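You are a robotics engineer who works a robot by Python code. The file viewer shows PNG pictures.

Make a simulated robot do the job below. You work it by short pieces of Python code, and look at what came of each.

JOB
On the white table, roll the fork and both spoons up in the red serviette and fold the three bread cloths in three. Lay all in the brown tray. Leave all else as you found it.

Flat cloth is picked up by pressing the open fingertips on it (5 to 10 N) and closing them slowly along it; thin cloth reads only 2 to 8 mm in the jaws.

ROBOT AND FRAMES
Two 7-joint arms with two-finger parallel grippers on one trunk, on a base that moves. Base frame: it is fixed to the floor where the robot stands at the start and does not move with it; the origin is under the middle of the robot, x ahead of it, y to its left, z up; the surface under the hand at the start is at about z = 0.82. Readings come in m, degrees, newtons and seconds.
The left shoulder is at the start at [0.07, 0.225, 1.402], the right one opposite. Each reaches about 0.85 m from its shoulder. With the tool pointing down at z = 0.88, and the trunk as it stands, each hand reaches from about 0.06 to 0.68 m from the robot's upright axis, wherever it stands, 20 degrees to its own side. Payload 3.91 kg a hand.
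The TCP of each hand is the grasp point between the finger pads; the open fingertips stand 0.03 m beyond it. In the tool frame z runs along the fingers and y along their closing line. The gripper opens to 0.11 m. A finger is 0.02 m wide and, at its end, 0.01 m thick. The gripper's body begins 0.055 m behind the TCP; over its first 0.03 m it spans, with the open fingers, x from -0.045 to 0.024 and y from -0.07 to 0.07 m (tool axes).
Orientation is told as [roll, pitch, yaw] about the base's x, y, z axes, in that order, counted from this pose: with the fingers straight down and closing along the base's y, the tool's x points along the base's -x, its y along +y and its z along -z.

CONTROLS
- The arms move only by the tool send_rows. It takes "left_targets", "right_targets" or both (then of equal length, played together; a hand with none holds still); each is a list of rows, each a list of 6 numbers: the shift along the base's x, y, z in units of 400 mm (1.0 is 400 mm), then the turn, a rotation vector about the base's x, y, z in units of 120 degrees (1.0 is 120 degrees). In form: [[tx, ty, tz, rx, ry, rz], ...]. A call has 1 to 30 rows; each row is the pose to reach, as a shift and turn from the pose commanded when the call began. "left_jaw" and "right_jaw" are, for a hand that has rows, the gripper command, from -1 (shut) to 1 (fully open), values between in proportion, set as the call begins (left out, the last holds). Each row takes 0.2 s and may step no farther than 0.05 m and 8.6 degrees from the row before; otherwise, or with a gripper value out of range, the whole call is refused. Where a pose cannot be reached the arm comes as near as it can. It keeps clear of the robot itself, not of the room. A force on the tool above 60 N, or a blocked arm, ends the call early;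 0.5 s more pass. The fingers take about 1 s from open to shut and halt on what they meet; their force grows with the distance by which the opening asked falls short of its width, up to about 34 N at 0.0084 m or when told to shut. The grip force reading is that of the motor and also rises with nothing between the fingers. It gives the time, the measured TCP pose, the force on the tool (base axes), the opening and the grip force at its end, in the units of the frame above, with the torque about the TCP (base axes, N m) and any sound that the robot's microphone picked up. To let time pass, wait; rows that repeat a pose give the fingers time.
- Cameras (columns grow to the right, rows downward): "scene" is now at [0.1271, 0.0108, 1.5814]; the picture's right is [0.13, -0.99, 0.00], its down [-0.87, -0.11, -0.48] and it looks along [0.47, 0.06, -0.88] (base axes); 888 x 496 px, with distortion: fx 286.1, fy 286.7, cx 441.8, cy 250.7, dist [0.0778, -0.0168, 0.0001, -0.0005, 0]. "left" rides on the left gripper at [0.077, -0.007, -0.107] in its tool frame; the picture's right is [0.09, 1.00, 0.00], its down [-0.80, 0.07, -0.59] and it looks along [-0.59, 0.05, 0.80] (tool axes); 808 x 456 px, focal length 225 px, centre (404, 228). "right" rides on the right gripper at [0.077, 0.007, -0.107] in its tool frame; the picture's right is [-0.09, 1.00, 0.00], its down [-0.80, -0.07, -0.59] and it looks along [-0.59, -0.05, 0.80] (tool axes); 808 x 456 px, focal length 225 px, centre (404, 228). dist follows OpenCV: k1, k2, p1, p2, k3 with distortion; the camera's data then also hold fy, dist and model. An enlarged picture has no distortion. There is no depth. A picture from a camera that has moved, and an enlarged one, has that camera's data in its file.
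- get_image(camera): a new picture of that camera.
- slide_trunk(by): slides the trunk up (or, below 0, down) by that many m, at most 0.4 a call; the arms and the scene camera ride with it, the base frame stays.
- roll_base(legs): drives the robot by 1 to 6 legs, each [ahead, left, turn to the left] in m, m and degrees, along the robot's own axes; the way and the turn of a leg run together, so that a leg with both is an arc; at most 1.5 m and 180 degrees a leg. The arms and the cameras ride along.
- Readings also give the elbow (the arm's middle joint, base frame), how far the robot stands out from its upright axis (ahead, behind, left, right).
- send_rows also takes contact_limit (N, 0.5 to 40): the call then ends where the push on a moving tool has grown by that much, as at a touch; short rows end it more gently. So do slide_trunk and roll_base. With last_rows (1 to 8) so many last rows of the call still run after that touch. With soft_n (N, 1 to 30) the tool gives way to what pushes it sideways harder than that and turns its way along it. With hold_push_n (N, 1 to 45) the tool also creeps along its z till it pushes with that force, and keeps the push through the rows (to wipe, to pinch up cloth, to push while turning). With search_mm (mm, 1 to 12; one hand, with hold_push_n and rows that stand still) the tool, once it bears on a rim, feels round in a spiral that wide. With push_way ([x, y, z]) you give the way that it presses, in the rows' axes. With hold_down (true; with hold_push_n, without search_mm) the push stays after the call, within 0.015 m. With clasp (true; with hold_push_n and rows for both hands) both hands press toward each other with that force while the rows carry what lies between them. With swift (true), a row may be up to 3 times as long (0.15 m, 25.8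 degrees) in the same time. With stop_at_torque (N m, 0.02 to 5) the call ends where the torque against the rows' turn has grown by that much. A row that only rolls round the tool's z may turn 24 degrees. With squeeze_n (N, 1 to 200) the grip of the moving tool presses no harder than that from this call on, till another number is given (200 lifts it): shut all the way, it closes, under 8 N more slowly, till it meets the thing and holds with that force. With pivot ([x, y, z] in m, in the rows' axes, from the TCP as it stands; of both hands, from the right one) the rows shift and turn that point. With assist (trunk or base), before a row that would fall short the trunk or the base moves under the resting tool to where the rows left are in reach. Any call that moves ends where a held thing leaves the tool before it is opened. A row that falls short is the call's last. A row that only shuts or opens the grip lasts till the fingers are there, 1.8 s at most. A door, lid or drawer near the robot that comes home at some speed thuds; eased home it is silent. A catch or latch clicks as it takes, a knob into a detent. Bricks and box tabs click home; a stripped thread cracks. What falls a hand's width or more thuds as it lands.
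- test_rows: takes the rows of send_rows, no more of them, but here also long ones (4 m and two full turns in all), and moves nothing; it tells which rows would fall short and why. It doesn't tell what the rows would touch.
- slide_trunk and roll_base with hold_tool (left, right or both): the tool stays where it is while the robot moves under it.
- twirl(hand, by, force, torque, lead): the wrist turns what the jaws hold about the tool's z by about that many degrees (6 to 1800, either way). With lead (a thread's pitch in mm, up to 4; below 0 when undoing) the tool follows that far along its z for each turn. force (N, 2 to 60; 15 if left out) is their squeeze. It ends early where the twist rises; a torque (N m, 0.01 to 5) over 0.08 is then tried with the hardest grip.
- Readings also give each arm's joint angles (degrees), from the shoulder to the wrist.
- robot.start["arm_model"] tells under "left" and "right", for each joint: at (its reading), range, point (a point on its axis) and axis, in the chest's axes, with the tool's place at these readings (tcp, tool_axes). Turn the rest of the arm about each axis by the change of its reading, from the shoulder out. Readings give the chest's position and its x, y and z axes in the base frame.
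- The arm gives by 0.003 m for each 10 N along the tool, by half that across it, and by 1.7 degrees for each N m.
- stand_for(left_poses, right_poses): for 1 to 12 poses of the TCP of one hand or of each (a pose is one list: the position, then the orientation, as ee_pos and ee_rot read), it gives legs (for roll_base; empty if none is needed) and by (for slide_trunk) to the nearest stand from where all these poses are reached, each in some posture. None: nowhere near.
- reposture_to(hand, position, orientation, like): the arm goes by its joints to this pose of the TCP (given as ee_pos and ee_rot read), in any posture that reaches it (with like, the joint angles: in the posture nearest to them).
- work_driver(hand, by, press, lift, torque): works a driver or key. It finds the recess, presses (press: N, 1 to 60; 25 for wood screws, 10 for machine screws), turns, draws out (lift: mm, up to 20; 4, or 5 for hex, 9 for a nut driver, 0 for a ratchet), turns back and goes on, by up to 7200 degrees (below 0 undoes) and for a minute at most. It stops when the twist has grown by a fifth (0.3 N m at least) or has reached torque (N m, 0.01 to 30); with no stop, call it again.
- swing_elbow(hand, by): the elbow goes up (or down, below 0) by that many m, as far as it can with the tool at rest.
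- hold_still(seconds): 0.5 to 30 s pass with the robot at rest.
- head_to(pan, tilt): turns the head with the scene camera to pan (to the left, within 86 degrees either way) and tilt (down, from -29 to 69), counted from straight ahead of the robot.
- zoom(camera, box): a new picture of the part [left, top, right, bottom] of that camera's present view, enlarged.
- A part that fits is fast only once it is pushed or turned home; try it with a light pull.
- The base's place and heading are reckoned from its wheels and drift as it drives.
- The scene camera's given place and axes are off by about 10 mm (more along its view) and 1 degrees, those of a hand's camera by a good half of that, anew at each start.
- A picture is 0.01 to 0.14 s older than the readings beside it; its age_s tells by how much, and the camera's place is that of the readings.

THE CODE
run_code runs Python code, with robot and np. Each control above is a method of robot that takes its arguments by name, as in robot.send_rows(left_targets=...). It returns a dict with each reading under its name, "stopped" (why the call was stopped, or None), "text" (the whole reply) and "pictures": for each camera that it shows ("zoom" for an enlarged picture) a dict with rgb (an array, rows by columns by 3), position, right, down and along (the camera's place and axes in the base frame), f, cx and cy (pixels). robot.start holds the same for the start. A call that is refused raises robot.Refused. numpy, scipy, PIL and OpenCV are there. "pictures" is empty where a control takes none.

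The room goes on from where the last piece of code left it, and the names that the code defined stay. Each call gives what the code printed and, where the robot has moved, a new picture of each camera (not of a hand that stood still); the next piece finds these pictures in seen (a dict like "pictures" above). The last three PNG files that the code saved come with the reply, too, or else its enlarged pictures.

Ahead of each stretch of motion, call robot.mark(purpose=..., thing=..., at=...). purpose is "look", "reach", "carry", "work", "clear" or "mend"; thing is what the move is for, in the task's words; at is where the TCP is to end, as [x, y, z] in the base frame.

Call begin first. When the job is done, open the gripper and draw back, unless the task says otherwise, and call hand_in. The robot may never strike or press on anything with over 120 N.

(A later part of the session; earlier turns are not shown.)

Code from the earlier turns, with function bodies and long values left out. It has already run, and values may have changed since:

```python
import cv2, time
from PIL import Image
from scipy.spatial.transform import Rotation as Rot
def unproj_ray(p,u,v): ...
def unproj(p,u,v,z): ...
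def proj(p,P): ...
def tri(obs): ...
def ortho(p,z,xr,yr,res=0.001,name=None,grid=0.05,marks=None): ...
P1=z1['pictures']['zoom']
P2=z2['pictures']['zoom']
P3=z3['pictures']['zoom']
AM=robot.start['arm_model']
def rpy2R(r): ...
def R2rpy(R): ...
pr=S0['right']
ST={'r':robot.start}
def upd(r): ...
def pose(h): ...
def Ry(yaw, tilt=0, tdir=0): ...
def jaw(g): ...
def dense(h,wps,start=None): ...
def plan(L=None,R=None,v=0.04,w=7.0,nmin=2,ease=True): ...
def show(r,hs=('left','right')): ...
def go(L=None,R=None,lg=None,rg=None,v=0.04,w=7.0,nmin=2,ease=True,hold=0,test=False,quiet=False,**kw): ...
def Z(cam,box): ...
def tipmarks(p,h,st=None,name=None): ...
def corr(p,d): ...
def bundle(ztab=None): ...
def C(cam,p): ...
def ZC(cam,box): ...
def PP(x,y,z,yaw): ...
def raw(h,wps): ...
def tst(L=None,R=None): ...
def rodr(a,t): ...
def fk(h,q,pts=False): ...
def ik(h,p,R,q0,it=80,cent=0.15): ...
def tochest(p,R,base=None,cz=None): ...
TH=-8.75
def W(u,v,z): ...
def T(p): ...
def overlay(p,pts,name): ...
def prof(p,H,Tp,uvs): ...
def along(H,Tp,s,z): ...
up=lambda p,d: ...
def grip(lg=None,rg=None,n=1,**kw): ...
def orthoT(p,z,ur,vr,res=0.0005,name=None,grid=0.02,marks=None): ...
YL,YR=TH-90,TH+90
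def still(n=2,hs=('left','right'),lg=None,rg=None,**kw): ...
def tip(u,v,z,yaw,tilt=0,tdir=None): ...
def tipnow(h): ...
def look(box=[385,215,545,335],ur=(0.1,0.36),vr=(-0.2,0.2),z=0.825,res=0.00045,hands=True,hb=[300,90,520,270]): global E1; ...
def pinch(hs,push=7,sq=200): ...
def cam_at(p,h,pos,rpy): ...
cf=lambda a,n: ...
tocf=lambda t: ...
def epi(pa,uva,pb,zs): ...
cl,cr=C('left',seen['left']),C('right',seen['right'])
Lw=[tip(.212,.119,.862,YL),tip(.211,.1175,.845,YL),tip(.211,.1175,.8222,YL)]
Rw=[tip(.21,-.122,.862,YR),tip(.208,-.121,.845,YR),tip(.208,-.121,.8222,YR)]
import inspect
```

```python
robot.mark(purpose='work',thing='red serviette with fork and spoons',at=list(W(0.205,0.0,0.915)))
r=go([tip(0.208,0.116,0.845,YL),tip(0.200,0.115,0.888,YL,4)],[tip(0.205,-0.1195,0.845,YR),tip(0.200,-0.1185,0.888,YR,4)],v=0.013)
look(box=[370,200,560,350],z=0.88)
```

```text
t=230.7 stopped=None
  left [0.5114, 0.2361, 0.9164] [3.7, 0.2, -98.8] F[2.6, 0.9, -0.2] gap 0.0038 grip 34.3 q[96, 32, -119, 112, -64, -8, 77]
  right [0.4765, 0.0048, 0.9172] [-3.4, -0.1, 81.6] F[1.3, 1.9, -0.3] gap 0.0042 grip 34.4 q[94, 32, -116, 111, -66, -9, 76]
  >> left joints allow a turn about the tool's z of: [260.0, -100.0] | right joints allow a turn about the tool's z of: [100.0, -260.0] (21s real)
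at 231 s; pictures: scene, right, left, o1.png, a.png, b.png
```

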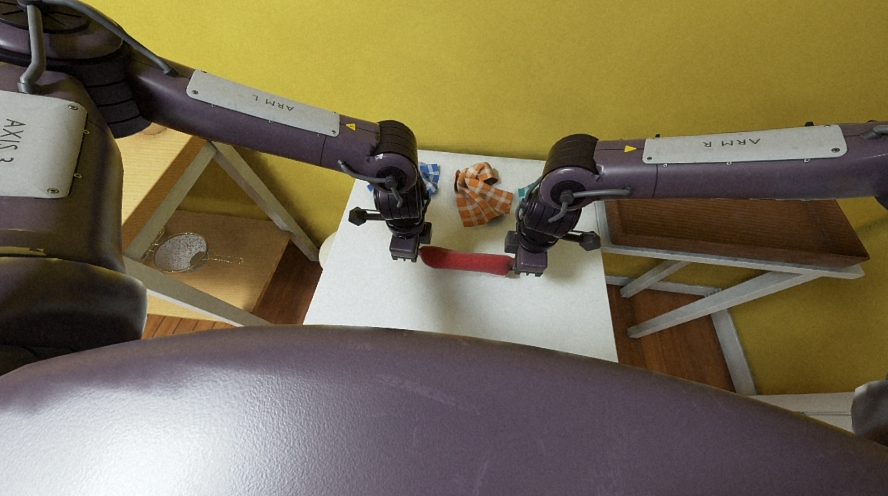

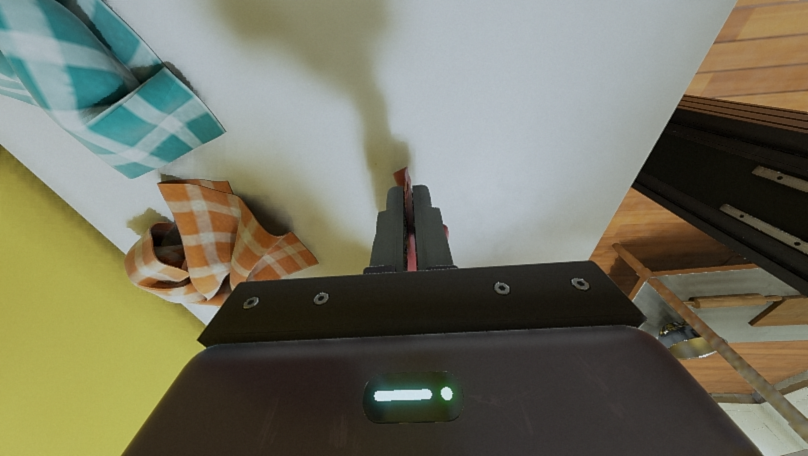

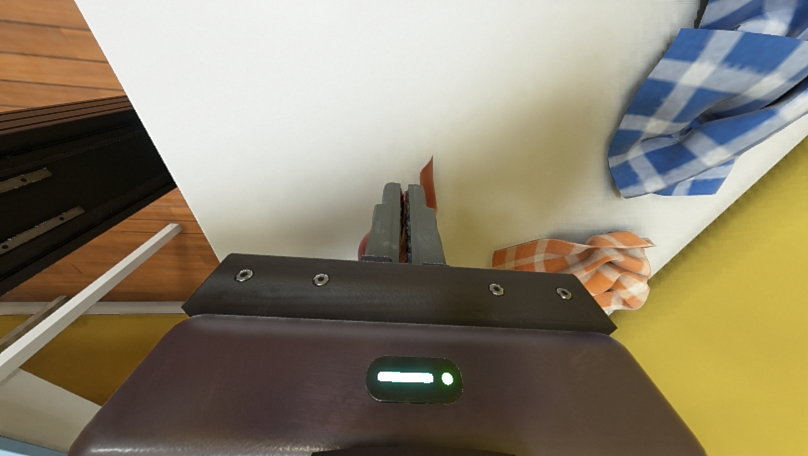

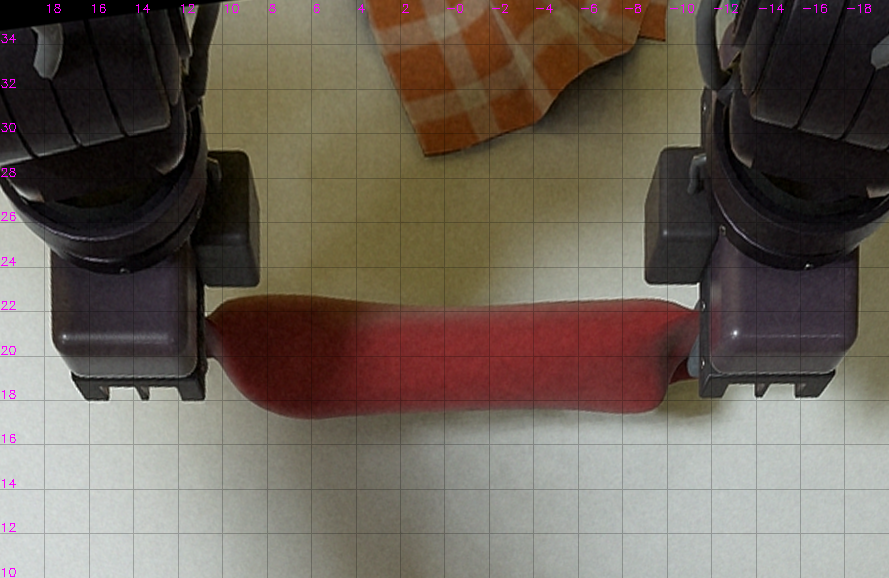

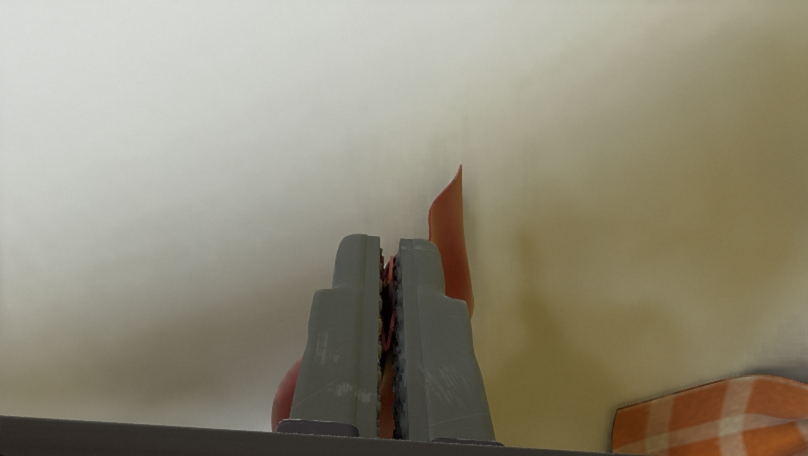

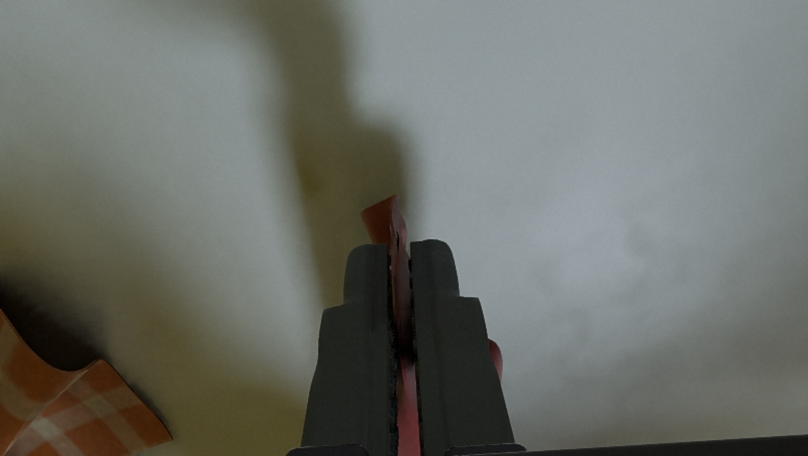

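```python
robot.mark(purpose='work',thing='red serviette with fork and spoons',at=list(W(0.262,0.0,0.858)))
pts=[(0.206,0.868,4),(0.224,0.850,2),(0.248,0.836,0),(0.262,0.828,0)]
r=go([tip(u,0.115,z,YL,t) for u,z,t in pts],[tip(u,-0.1185,z,YR,t) for u,z,t in pts],v=0.014)
look(box=[385,195,565,330],z=0.835)
```

```text
t=233.2 stopped=None
  left [0.5733, 0.2259, 0.858] [0.1, -0.5, -98.7] F[0.6, 3.4, 4.2] gap 0.0034 grip 34.1 q[90, 24, -122, 90, -58, 0, 66]
  right [0.5375, -0.005, 0.8582] [-0.6, 0.4, 81.0] F[-1.3, 0.6, 1.5] gap 0.0042 grip 34.3 q[88, 24, -119, 89, -60, -3, 65]
  >> left joints allow a turn about the tool's z of: [250.0, -120.0] | right joints allow a turn about the tool's z of: [120.0, -250.0] (21s real)
at 233 s; pictures: scene, right, left, o1.png, a.png, b.png
```

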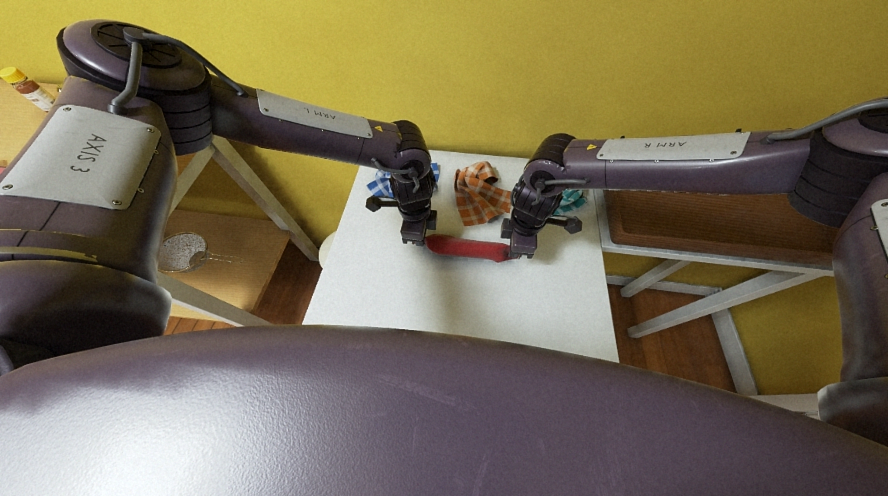

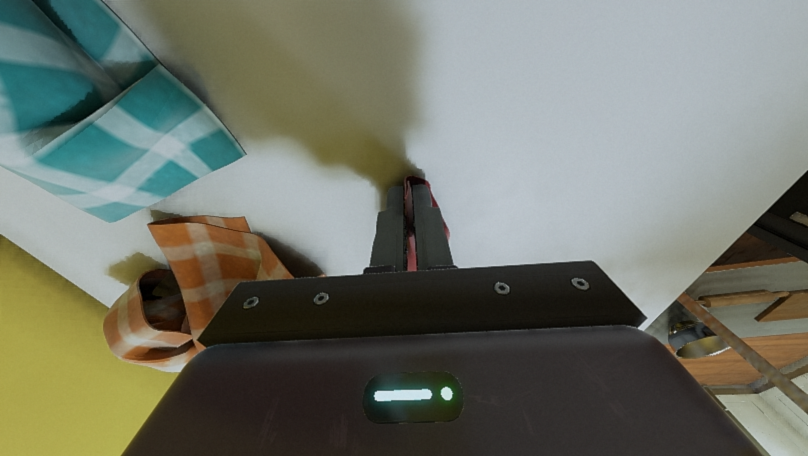

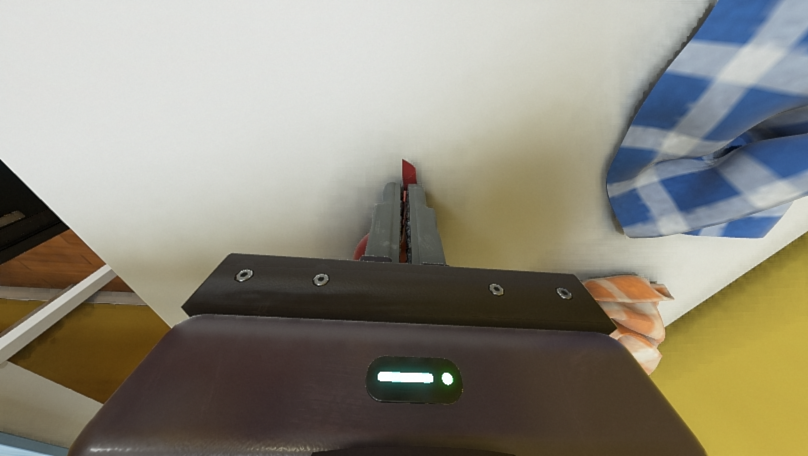

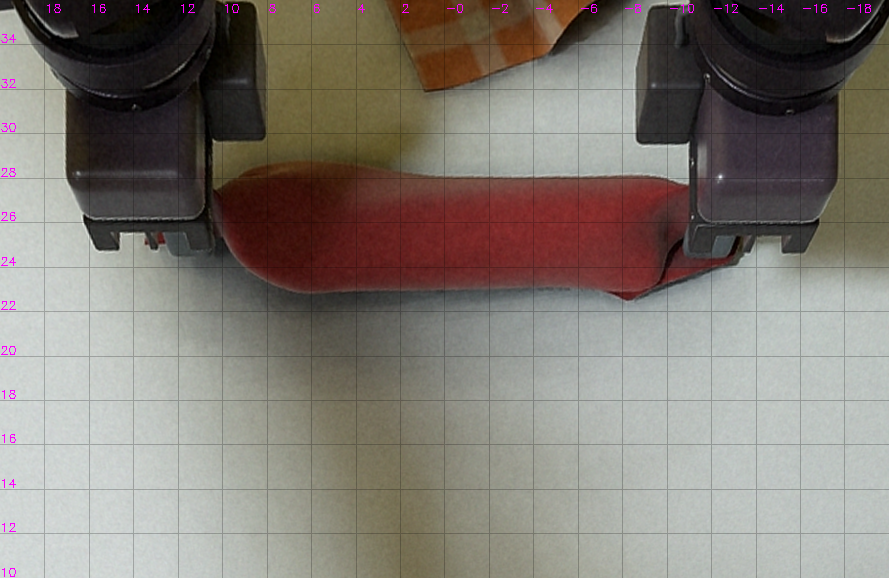

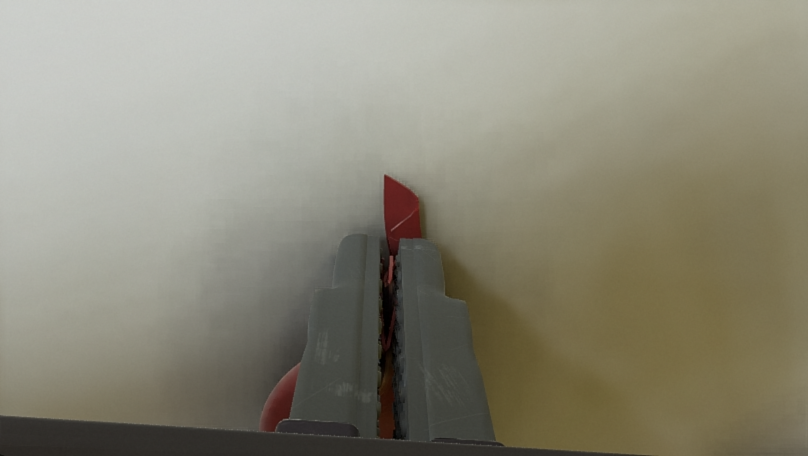

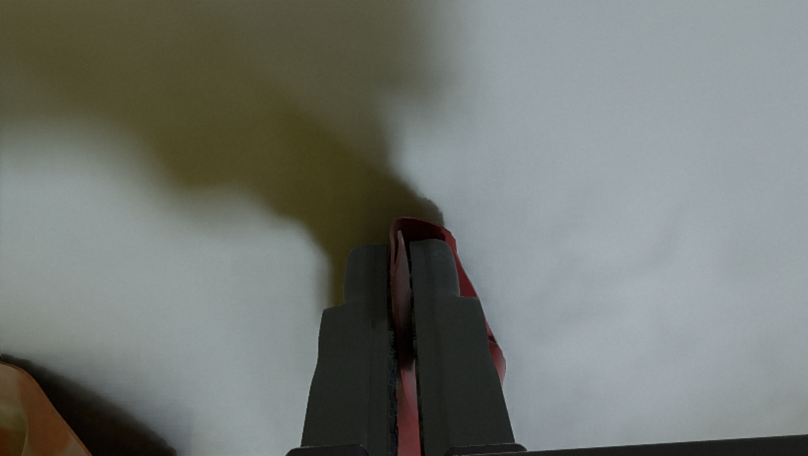

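```python
print(ST['r']['text'])
S=C('scene',robot.get_image(camera='scene')['pictures']['scene'])
for uv in [(612,283),(712,295),(718,320),(738,392),(632,335),(625,295),(755,398),(820,395)]:
    print(uv,T(unproj(S,*uv,0.0)).round(3))
q=ZC('scene',[590,170,888,450]);Image.fromarray(q['rgb']).save('a.png')
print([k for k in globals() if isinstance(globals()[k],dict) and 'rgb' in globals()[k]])
```

```text
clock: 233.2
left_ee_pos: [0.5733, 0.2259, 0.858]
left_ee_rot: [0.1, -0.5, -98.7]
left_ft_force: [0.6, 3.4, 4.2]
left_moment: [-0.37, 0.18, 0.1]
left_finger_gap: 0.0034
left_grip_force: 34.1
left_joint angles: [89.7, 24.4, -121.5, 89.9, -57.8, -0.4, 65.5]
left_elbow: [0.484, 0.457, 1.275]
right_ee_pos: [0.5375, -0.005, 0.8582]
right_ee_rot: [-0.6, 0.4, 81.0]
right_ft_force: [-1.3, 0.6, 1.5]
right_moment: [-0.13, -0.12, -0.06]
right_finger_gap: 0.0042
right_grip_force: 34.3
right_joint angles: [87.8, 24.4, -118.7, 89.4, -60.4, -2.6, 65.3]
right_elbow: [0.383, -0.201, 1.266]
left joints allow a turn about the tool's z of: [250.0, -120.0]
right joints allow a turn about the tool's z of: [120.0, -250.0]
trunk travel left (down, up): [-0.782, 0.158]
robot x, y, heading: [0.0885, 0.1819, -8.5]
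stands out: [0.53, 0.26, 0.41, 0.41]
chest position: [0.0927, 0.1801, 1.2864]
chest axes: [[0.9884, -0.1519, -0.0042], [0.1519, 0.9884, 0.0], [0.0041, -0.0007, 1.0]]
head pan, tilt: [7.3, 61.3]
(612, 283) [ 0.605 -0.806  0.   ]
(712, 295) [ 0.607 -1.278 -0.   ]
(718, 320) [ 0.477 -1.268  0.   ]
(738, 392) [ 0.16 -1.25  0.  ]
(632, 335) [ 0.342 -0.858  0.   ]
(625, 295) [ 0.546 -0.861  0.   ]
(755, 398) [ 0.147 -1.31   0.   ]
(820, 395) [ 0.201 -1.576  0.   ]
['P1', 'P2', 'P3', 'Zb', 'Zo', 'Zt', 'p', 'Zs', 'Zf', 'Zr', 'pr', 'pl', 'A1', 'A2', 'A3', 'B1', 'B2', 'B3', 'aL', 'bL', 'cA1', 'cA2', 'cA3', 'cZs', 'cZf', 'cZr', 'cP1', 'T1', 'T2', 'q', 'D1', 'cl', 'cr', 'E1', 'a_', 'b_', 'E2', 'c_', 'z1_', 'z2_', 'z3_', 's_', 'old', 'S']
at 233 s; pictures: a.png
```

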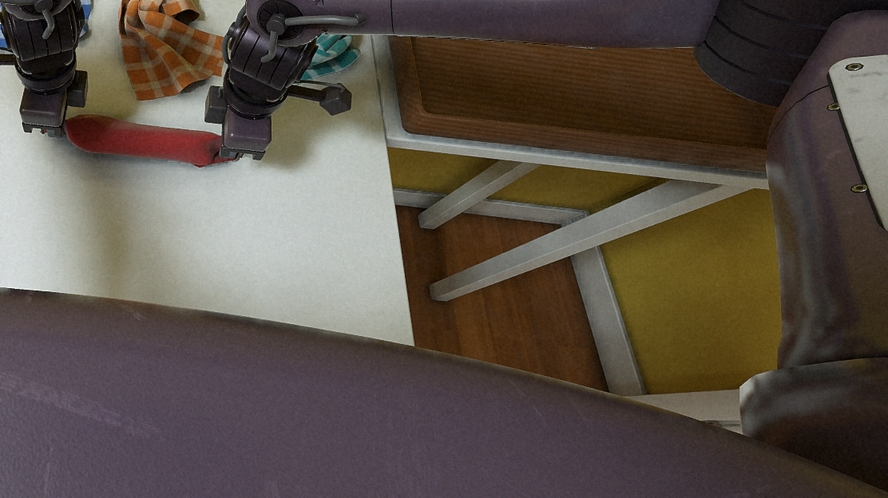

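```python
def mont(ps,name,cols=2):
    ims=[cv2.resize(np.ascontiguousarray(p['rgb'] if isinstance(p,dict) else p),(808,456)) for p in ps]
    while len(ims)%cols: ims.append(np.zeros_like(ims[0]))
    Image.fromarray(np.vstack([np.hstack(ims[i:i+cols]) for i in range(0,len(ims),cols)])).save(name)
st=robot.start['pictures']
mont([st['scene'],st['right'],P1,P2,P3,pr],'a.png')
for n in ['P1','P2','P3','pr']: print(n,np.round(globals()[n]['position'],2),np.round(globals()[n]['along'],2))
```

```text
P1 [0.13 0.01 1.58] [ 0.47  0.06 -0.88]
P2 [0.13 0.01 1.58] [ 0.47  0.06 -0.88]
P3 [0.13 0.01 1.58] [ 0.47  0.06 -0.88]
pr [ 0.4  -0.49  1.04] [ 0.59 -0.05 -0.8 ]
at 233 s; pictures: a.png
```

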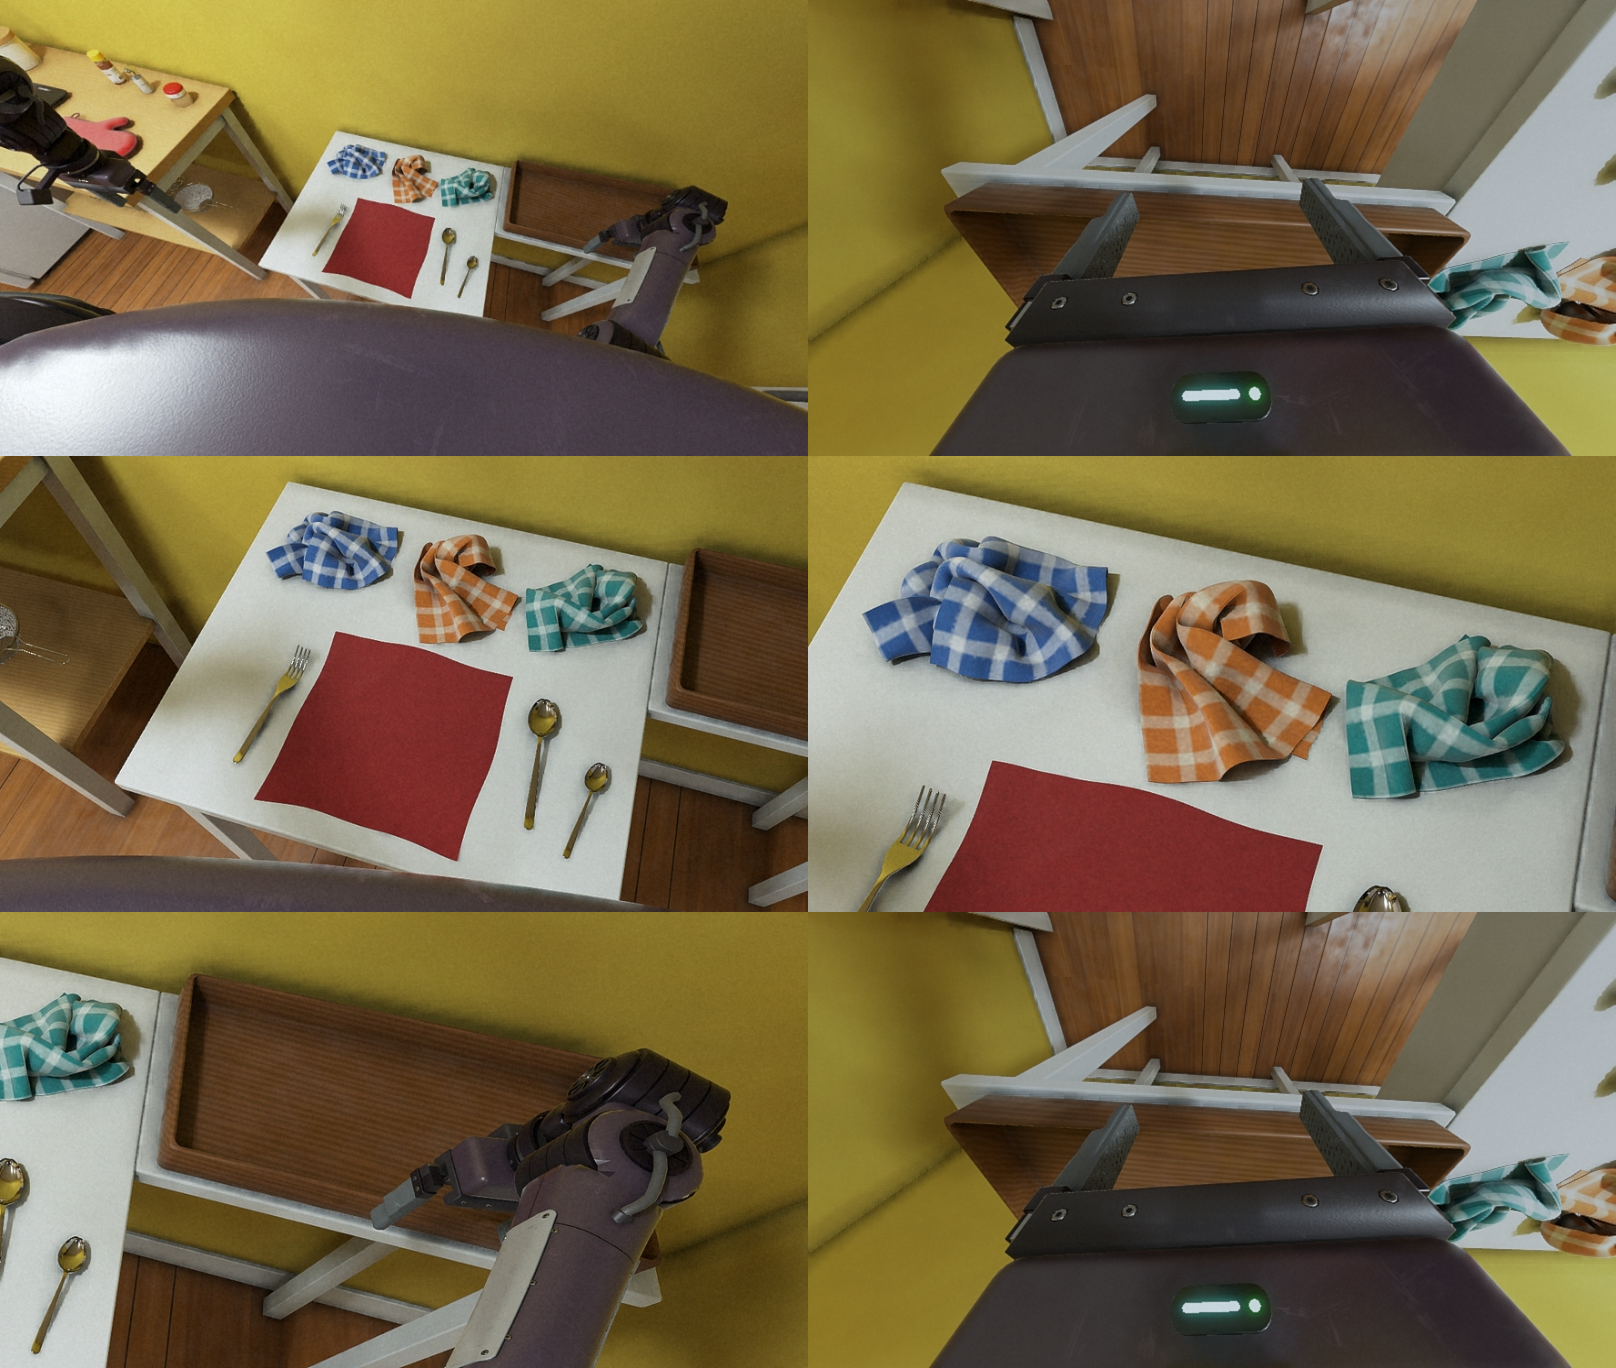

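```python
Rr=C('right',robot.get_image(camera='right')['pictures']['right'])
ims=[orthoT(p_,0.0,(-0.9,0.7),(-1.4,0.2),res=0.003,grid=0.2) for p_ in [Rr,C('right',st['right']),C('scene',st['scene']),S]]
Image.fromarray(np.vstack([np.hstack(ims[:2]),np.hstack(ims[2:])])).save('a.png')
for n in ['A1','A2','A3','B1','B2','B3','aL','bL','cl','cr','a_','b_','c_','T1','T2','D1']:
    print(n,T(np.array(globals()[n]['position'])).round(2),np.round(globals()[n]['along'],2),globals()[n]['f'])
```

```text
A1 [-0.15 -0.17  1.58] [ 0.47  0.06 -0.88] 656.8
A2 [ 0.12 -0.21  1.16] [ 0.59 -0.08 -0.8 ] 378.7
A3 [0.08 0.18 1.16] [ 0.58 -0.11 -0.8 ] 378.7
B1 [-0.15 -0.17  1.58] [ 0.47  0.06 -0.88] 2871.3
B2 [-0.15 -0.17  1.58] [ 0.47  0.06 -0.88] 2862.4
B3 [0.08 0.18 1.16] [ 0.58 -0.11 -0.8 ] 1282.2
aL [-0.07  0.45  1.2 ] [ 0.59  0.05 -0.8 ] 568.0
bL [-0.07  0.45  1.2 ] [ 0.59  0.05 -0.8 ] 683.8
cl [0.07 0.2  1.01] [-0.03 -0.6  -0.8 ] 224.9
cr [ 0.08 -0.18  1.  ] [ 0.14  0.59 -0.8 ] 224.9
a_ [0.07 0.2  0.96] [-0.12 -0.59 -0.8 ] 683.8
b_ [ 0.27 -0.16  0.96] [ 0.14  0.58 -0.8 ] 683.8
c_ [-0.08  0.01  1.47] [ 0.48 -0.01 -0.88] 2862.4
T1 [-0.15 -0.16  1.58] [ 0.46  0.07 -0.88] 905.6
T2 [ 0.12 -0.21  1.15] [ 0.59 -0.07 -0.8 ] 534.6
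D1 [-0.09  0.01  1.47] [ 0.47 -0.01 -0.88] 960.0
at 233 s; pictures: a.png
```

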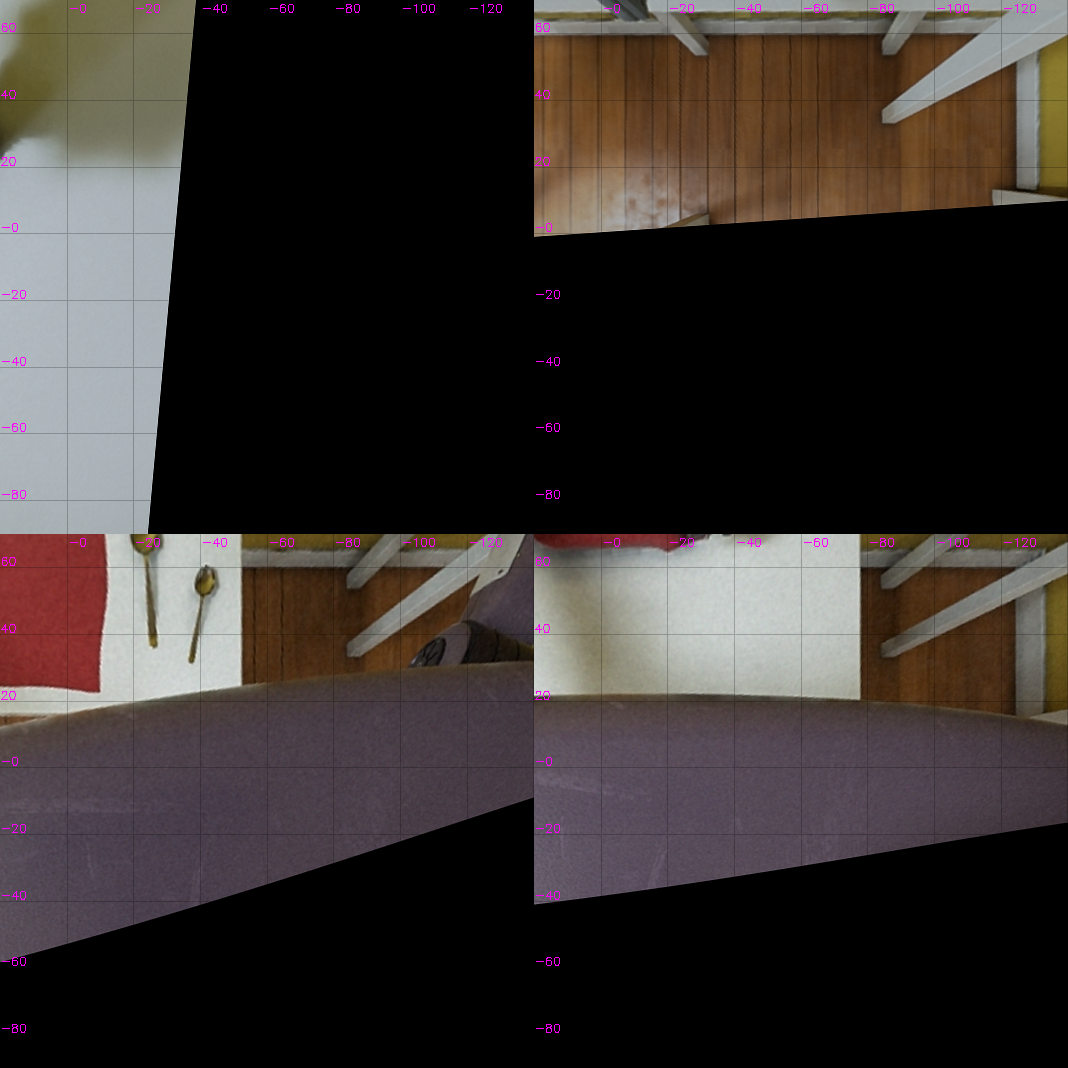

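```python
Ll=C('left',robot.get_image(camera='left')['pictures']['left'])
Image.fromarray(Z('left',[0,120,260,456])['rgb']).save('b.png')
mont([cl,Ll],'a.png')
Image.fromarray(cv2.resize(st['scene']['rgb'][300:496,600:888],None,fx=3,fy=3,interpolation=cv2.INTER_CUBIC)).save('c.png')
```

```text
at 233 s; pictures: b.png, a.png, c.png
```

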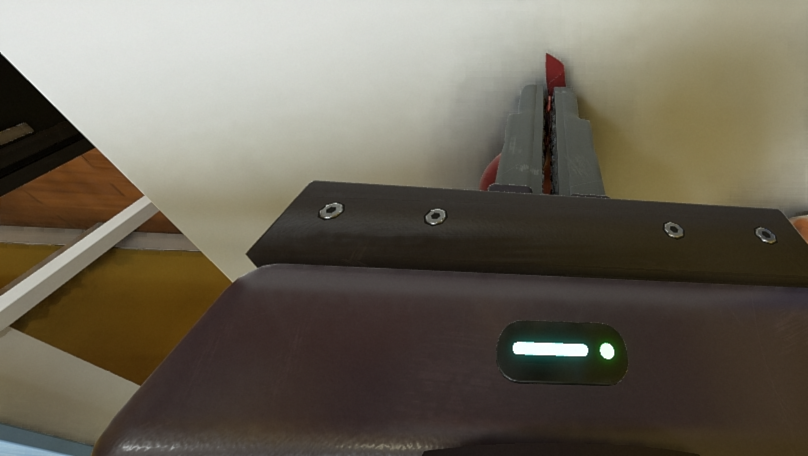

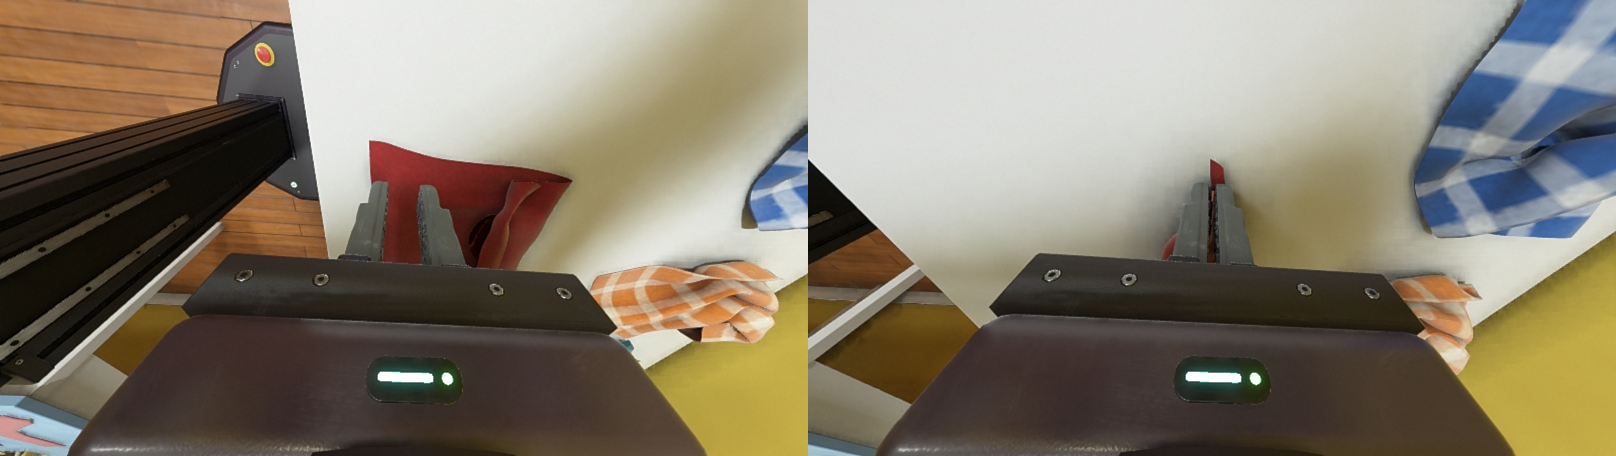

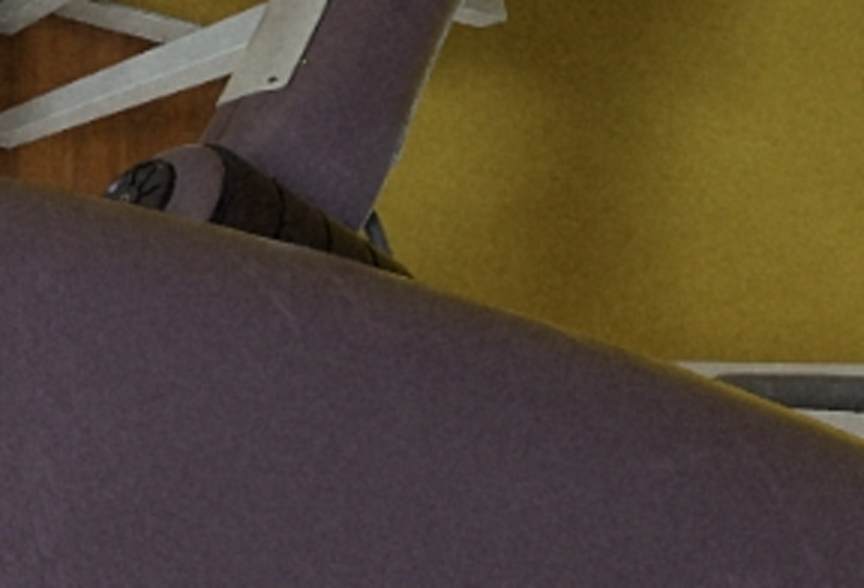

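```python
print(T(unproj(cl,220,226,0.0)).round(3))
for uv in [(170,300),(150,298)]: print('skirting',T(unproj(cl,*uv,0.0)).round(3))
for z in (0.5,0.7,0.8,0.9):
    print(z,[T(unproj(cl,*uv,z))[:2].round(2).tolist() for uv in [(15,385),(93,355),(0,395),(90,425),(140,330)]])
Image.fromarray(cv2.resize(cl['rgb'][180:456,0:300],None,fx=3,fy=3,interpolation=cv2.INTER_CUBIC)).save('a.png')
Image.fromarray(Z('left',[0,220,160,456])['rgb']).save('b.png')
```

```text
[-0.871 -0.612  0.   ]
skirting [-1.493 -1.328  0.   ]
skirting [-1.621 -1.313  0.   ]
0.5 [[-2.0, -1.45], [-1.3, -1.04], [-2.23, -1.62], [-2.17, -2.28], [-0.95, -0.79]]
0.7 [[-1.18, -0.8], [-0.76, -0.55], [-1.32, -0.9], [-1.29, -1.3], [-0.55, -0.4]]
0.8 [[-0.78, -0.47], [-0.49, -0.31], [-0.87, -0.54], [-0.85, -0.81], [-0.35, -0.2]]
0.9 [[-0.37, -0.15], [-0.22, -0.06], [-0.42, -0.18], [-0.41, -0.32], [-0.15, -0.01]]
at 233 s; pictures: a.png, b.png
```

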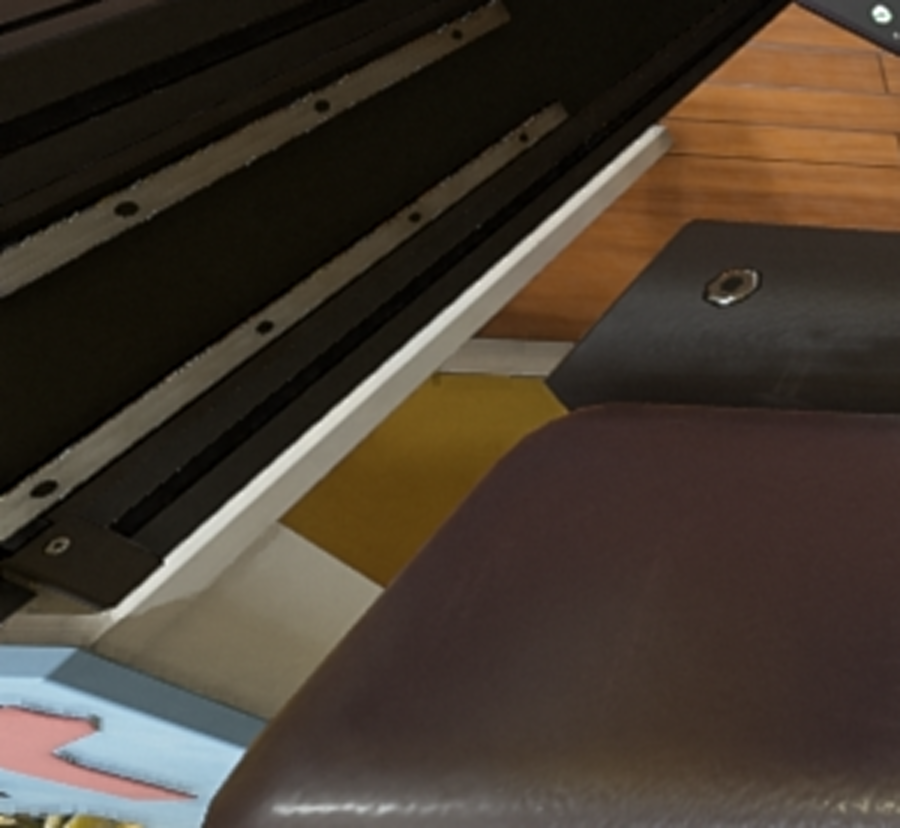

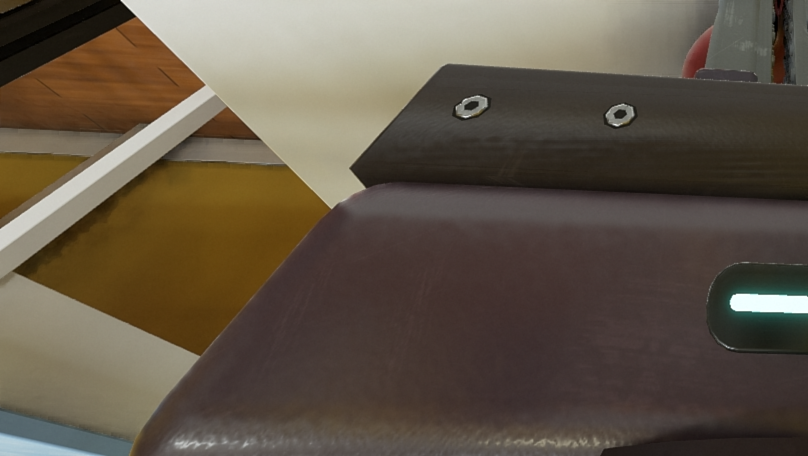

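```python
def baseT():
    b=ST['r']['robot x, y, heading'];return T(np.array([b[0],b[1],0]))[:2],b[2]
print(baseT())
def chk(h,wp,buv,cz=1.29,hd=TH):
    b=W(buv[0],buv[1],0);p,R=tochest(wp[0],wp[1],base=[b[0],b[1],hd],cz=cz)
    q,e,a=ik(h,p,R,ST['r'][h+'_joint angles'])
    rg=np.array(AM[h]['range']);m=np.minimum(q-rg[:,0],rg[:,1]-q)
    return '%s e=%.3f a=%.1f margin %.0f(j%d) q=%s'%(h[0],e,a,m.min(),m.argmin()+1,np.round(q).astype(int).tolist())
for buv in [(-0.05,-0.68),(-0.07,-0.66)]:
  for cz in (1.29,):
    print(buv,cz)
    for u,z,t in [(0.49,0.9,12),(0.54,0.84,12)]:
        print('  ',chk('left',tip(u,-0.59,z,YL,t),buv,cz),'|',chk('right',tip(u,-0.825,z,YR,t),buv,cz))
def legs_to(pts):
    (b,hd)=baseT();out=[];c=W(b[0],b[1],0)
    for p_ in pts:
        n=W(p_[0],p_[1],0);d=Rot.from_euler('z',-hd,degrees=True).apply(n-c);out.append([float(d[0]),float(d[1]),0.0]);c=n
    return out
print(legs_to([(-0.38,-0.44),(-0.06,-0.68)]))
```

```text
(array([-0.2116, -0.0023]), -8.5)
(-0.05, -0.68) 1.29
   l e=0.000 a=0.0 margin 17(j5) q=[88, 25, -106, 88, -67, -12, 63] | r e=0.000 a=0.0 margin 17(j5) q=[86, 34, -104, 92, -67, -13, 57]
   l e=0.000 a=0.0 margin 19(j5) q=[75, 19, -97, 67, -65, -17, 46] | r e=0.000 a=0.0 margin 20(j5) q=[74, 27, -96, 71, -64, -17, 41]
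(-0.07, -0.66) 1.29
   l e=0.000 a=0.0 margin 17(j5) q=[87, 20, -106, 81, -67, -10, 61] | r e=0.000 a=0.0 margin 17(j5) q=[86, 35, -103, 87, -67, -12, 51]
   l e=0.000 a=0.0 margin 19(j5) q=[74, 13, -96, 57, -65, -16, 42] | r e=0.000 a=0.0 margin 21(j5) q=[74, 27, -95, 65, -63, -15, 36]
[[-0.17029791399207067, -0.4369432566717874, 0.0], [0.3189497596022959, -0.24139397434409518, 0.0]]
at 233 s; pictures: none, as the robot has not moved
```

```python
robot.mark(purpose='carry',thing='red serviette roll with fork and spoons',at=list(W(0.54,-0.71,0.865)))
r=go([tip(0.260,0.115,0.86,YL,2),tip(0.245,0.115,0.945,YL,8)],[tip(0.260,-0.1185,0.86,YR,2),tip(0.245,-0.1185,0.945,YR,8)],v=0.022)
r=upd(robot.roll_base(legs=legs_to([(-0.38,-0.44),(-0.06,-0.68)])));show(r);print(r['text']);print(baseT())
```

```text
t=235.2 stopped=None
  left [0.5547, 0.2283, 0.974] [7.9, 0.3, -98.8] F[1.5, 1.0, -1.2] gap 0.0034 grip 34.0 q[103, 32, -116, 110, -67, -4, 76]
  right [0.5186, -0.0021, 0.974] [-7.6, -0.2, 81.0] F[0.9, 0.7, -0.4] gap 0.0042 grip 33.9 q[100, 33, -112, 110, -69, -5, 76]
  >> left joints allow a turn about the tool's z of: [260.0, -100.0] | right joints allow a turn about the tool's z of: [100.0, -260.0] (21s real)
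t=269.2 stopped=None
  left [0.6017, -0.4598, 0.9745] [7.9, 0.2, -99.2] F[3.0, 1.4, -0.9] gap 0.0034 grip 33.8 q[103, 32, -116, 110, -67, -4, 76]
  right [0.5644, -0.6904, 0.9747] [-7.7, -0.2, 80.6] F[1.9, 0.9, -0.6] gap 0.0042 grip 33.4 q[100, 33, -112, 110, -69, -5, 76]
clock: 269.2
left_ee_pos: [0.6017, -0.4598, 0.9745]
left_ee_rot: [7.9, 0.2, -99.2]
left_ft_force: [3.0, 1.4, -0.9]
left_moment: [-0.03, 0.37, 0.02]
left_finger_gap: 0.0034
left_grip_force: 33.8
left_joint angles: [103.2, 32.3, -115.8, 110.5, -67.1, -3.9, 76.4]
left_elbow: [0.518, -0.192, 1.341]
right_ee_pos: [0.5644, -0.6904, 0.9747]
right_ee_rot: [-7.7, -0.2, 80.6]
right_ft_force: [1.9, 0.9, -0.6]
right_moment: [0.18, 0.21, -0.22]
right_finger_gap: 0.0042
right_grip_force: 33.4
right_joint angles: [100.3, 33.1, -112.3, 109.9, -69.4, -5.0, 75.7]
right_elbow: [0.4, -0.926, 1.329]
trunk travel left (down, up): [-0.784, 0.156]
robot x, y, heading: [0.1355, -0.5045, -8.9]
stands out: [0.5, 0.26, 0.44, 0.44]
chest position: [0.1402, -0.5053, 1.289]
chest axes: [[0.9873, -0.1588, -0.0036], [0.1587, 0.9873, -0.0006], [0.0036, 0.0001, 1.0]]
head pan, tilt: [7.3, 61.3]
(array([-0.0607, -0.6736]), -8.9)
at 270 s; pictures: scene, right, left
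```

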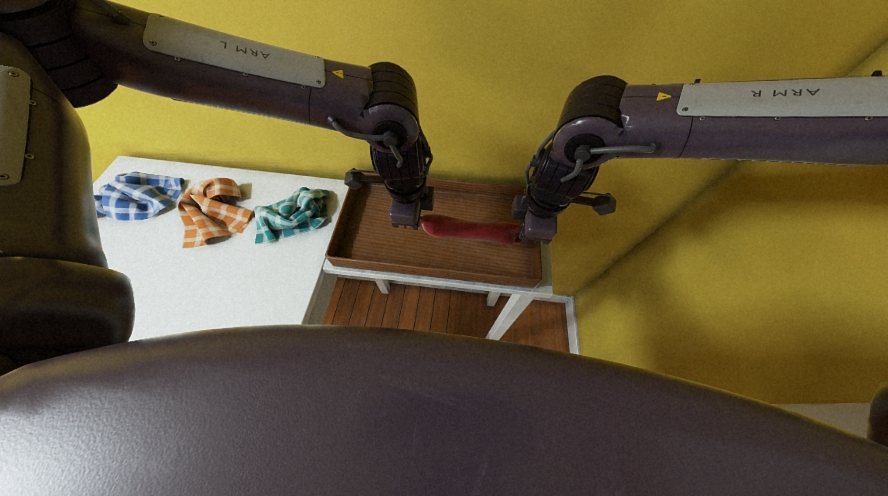

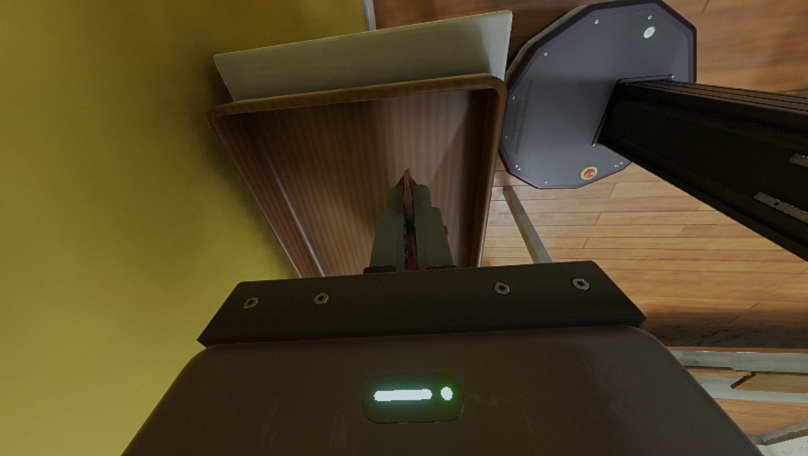

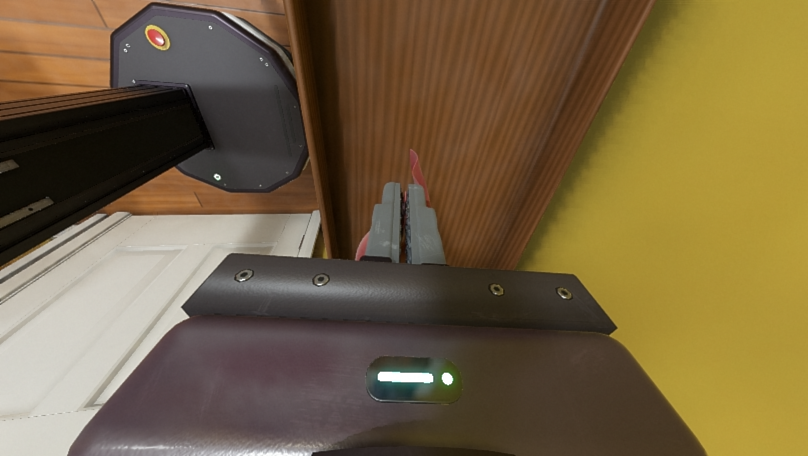

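```python
S=ZC('scene',[310,160,570,310]);Rr=ZC('right',[180,0,560,280]);Ll=ZC('left',[270,0,680,280])
Image.fromarray(S['rgb']).save('a.png');Image.fromarray(Rr['rgb']).save('b.png')
ims=[orthoT(p_,0.868,(0.28,0.66),(-0.92,-0.32),res=0.0007,grid=0.02) for p_ in [S,Rr]]
Image.fromarray(np.vstack(ims)).save('o1.png')
print(tipnow('left'),tipnow('right'))
```

```text
[ 0.3974 -0.5584  0.9448] [ 0.3955 -0.792   0.945 ]
at 270 s; pictures: a.png, b.png, o1.png
```

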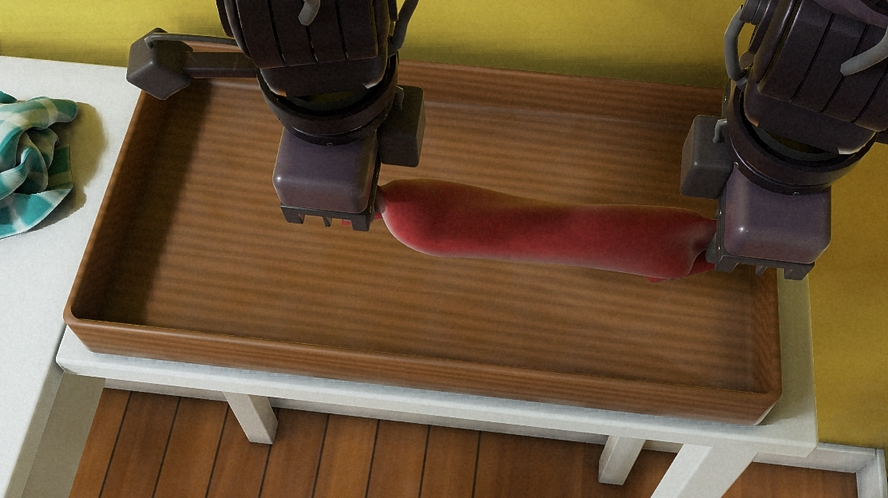

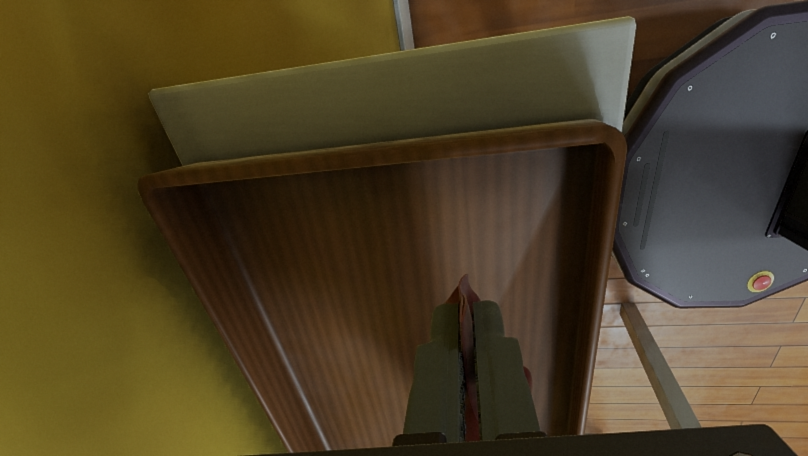

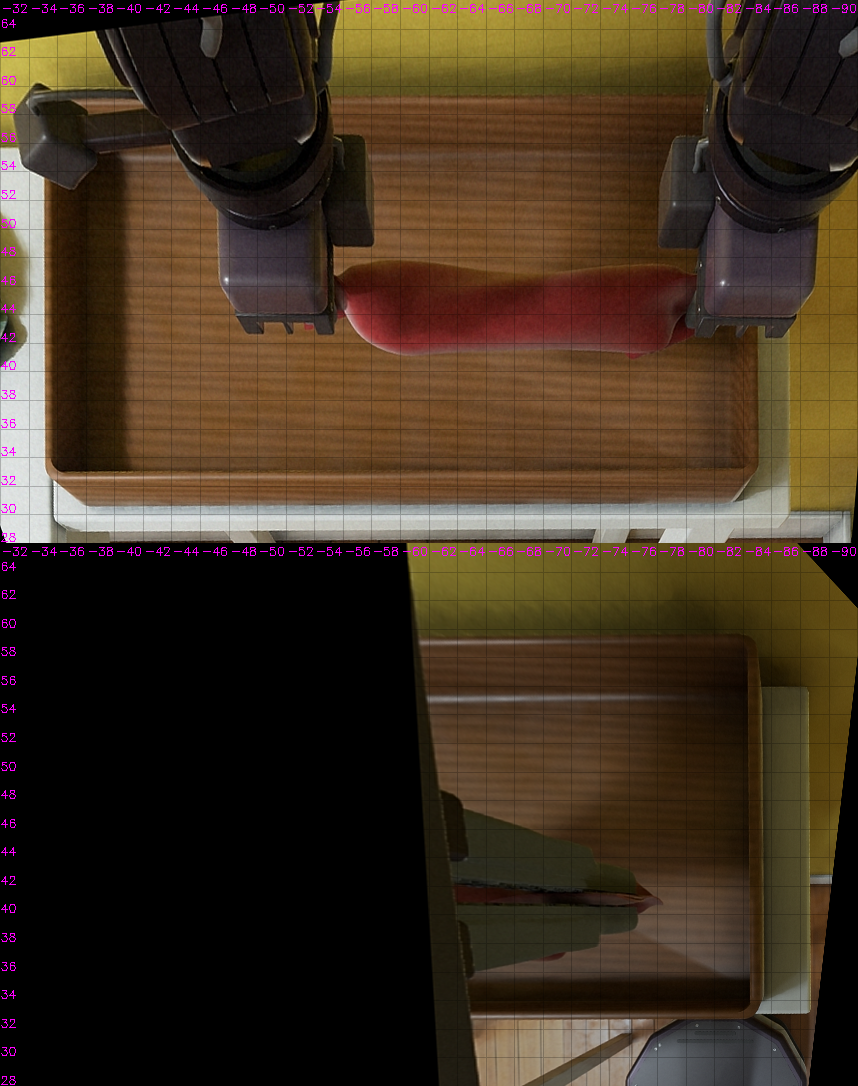

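```python
robot.mark(purpose='carry',thing='red serviette roll with fork and spoons',at=list(W(0.54,-0.696,0.867)))
pts=[(0.45,0.925,8),(0.478,0.882,8),(0.498,0.860,7),(0.524,0.846,6),(0.541,0.838,6)]
vl=[-0.574,-0.579,-0.579,-0.579,-0.579]
L=[tip(u,v,z,YL,t) for (u,z,t),v in zip(pts,vl)];R=[tip(u,v-0.2335,z,YR,t) for (u,z,t),v in zip(pts,vl)]
t_=tst(L,R)
if 'every row' in t_['text']:
    r=go(L,R,v=0.015)
    look(box=[370,170,570,300],ur=(0.38,0.62),vr=(-0.88,-0.5),z=0.84)
```

```text
every row is in reach
t=272.9 stopped=None
  left [0.7424, -0.5034, 0.8682] [6.3, 0.0, -98.7] F[0.4, 1.3, -0.4] gap 0.0034 grip 33.7 q[87, 10, -122, 60, -57, 8, 55]
  right [0.7071, -0.7341, 0.8673] [-6.2, 0.0, 81.2] F[0.7, 0.5, 2.6] gap 0.0042 grip 34.3 q[86, 16, -119, 61, -58, 6, 49]
  >> left joints allow a turn about the tool's z of: [240.0, -290.0] | right joints allow a turn about the tool's z of: [310.0, -240.0] (28s real)
at 273 s; pictures: scene, right, left, o1.png, a.png, b.png
```

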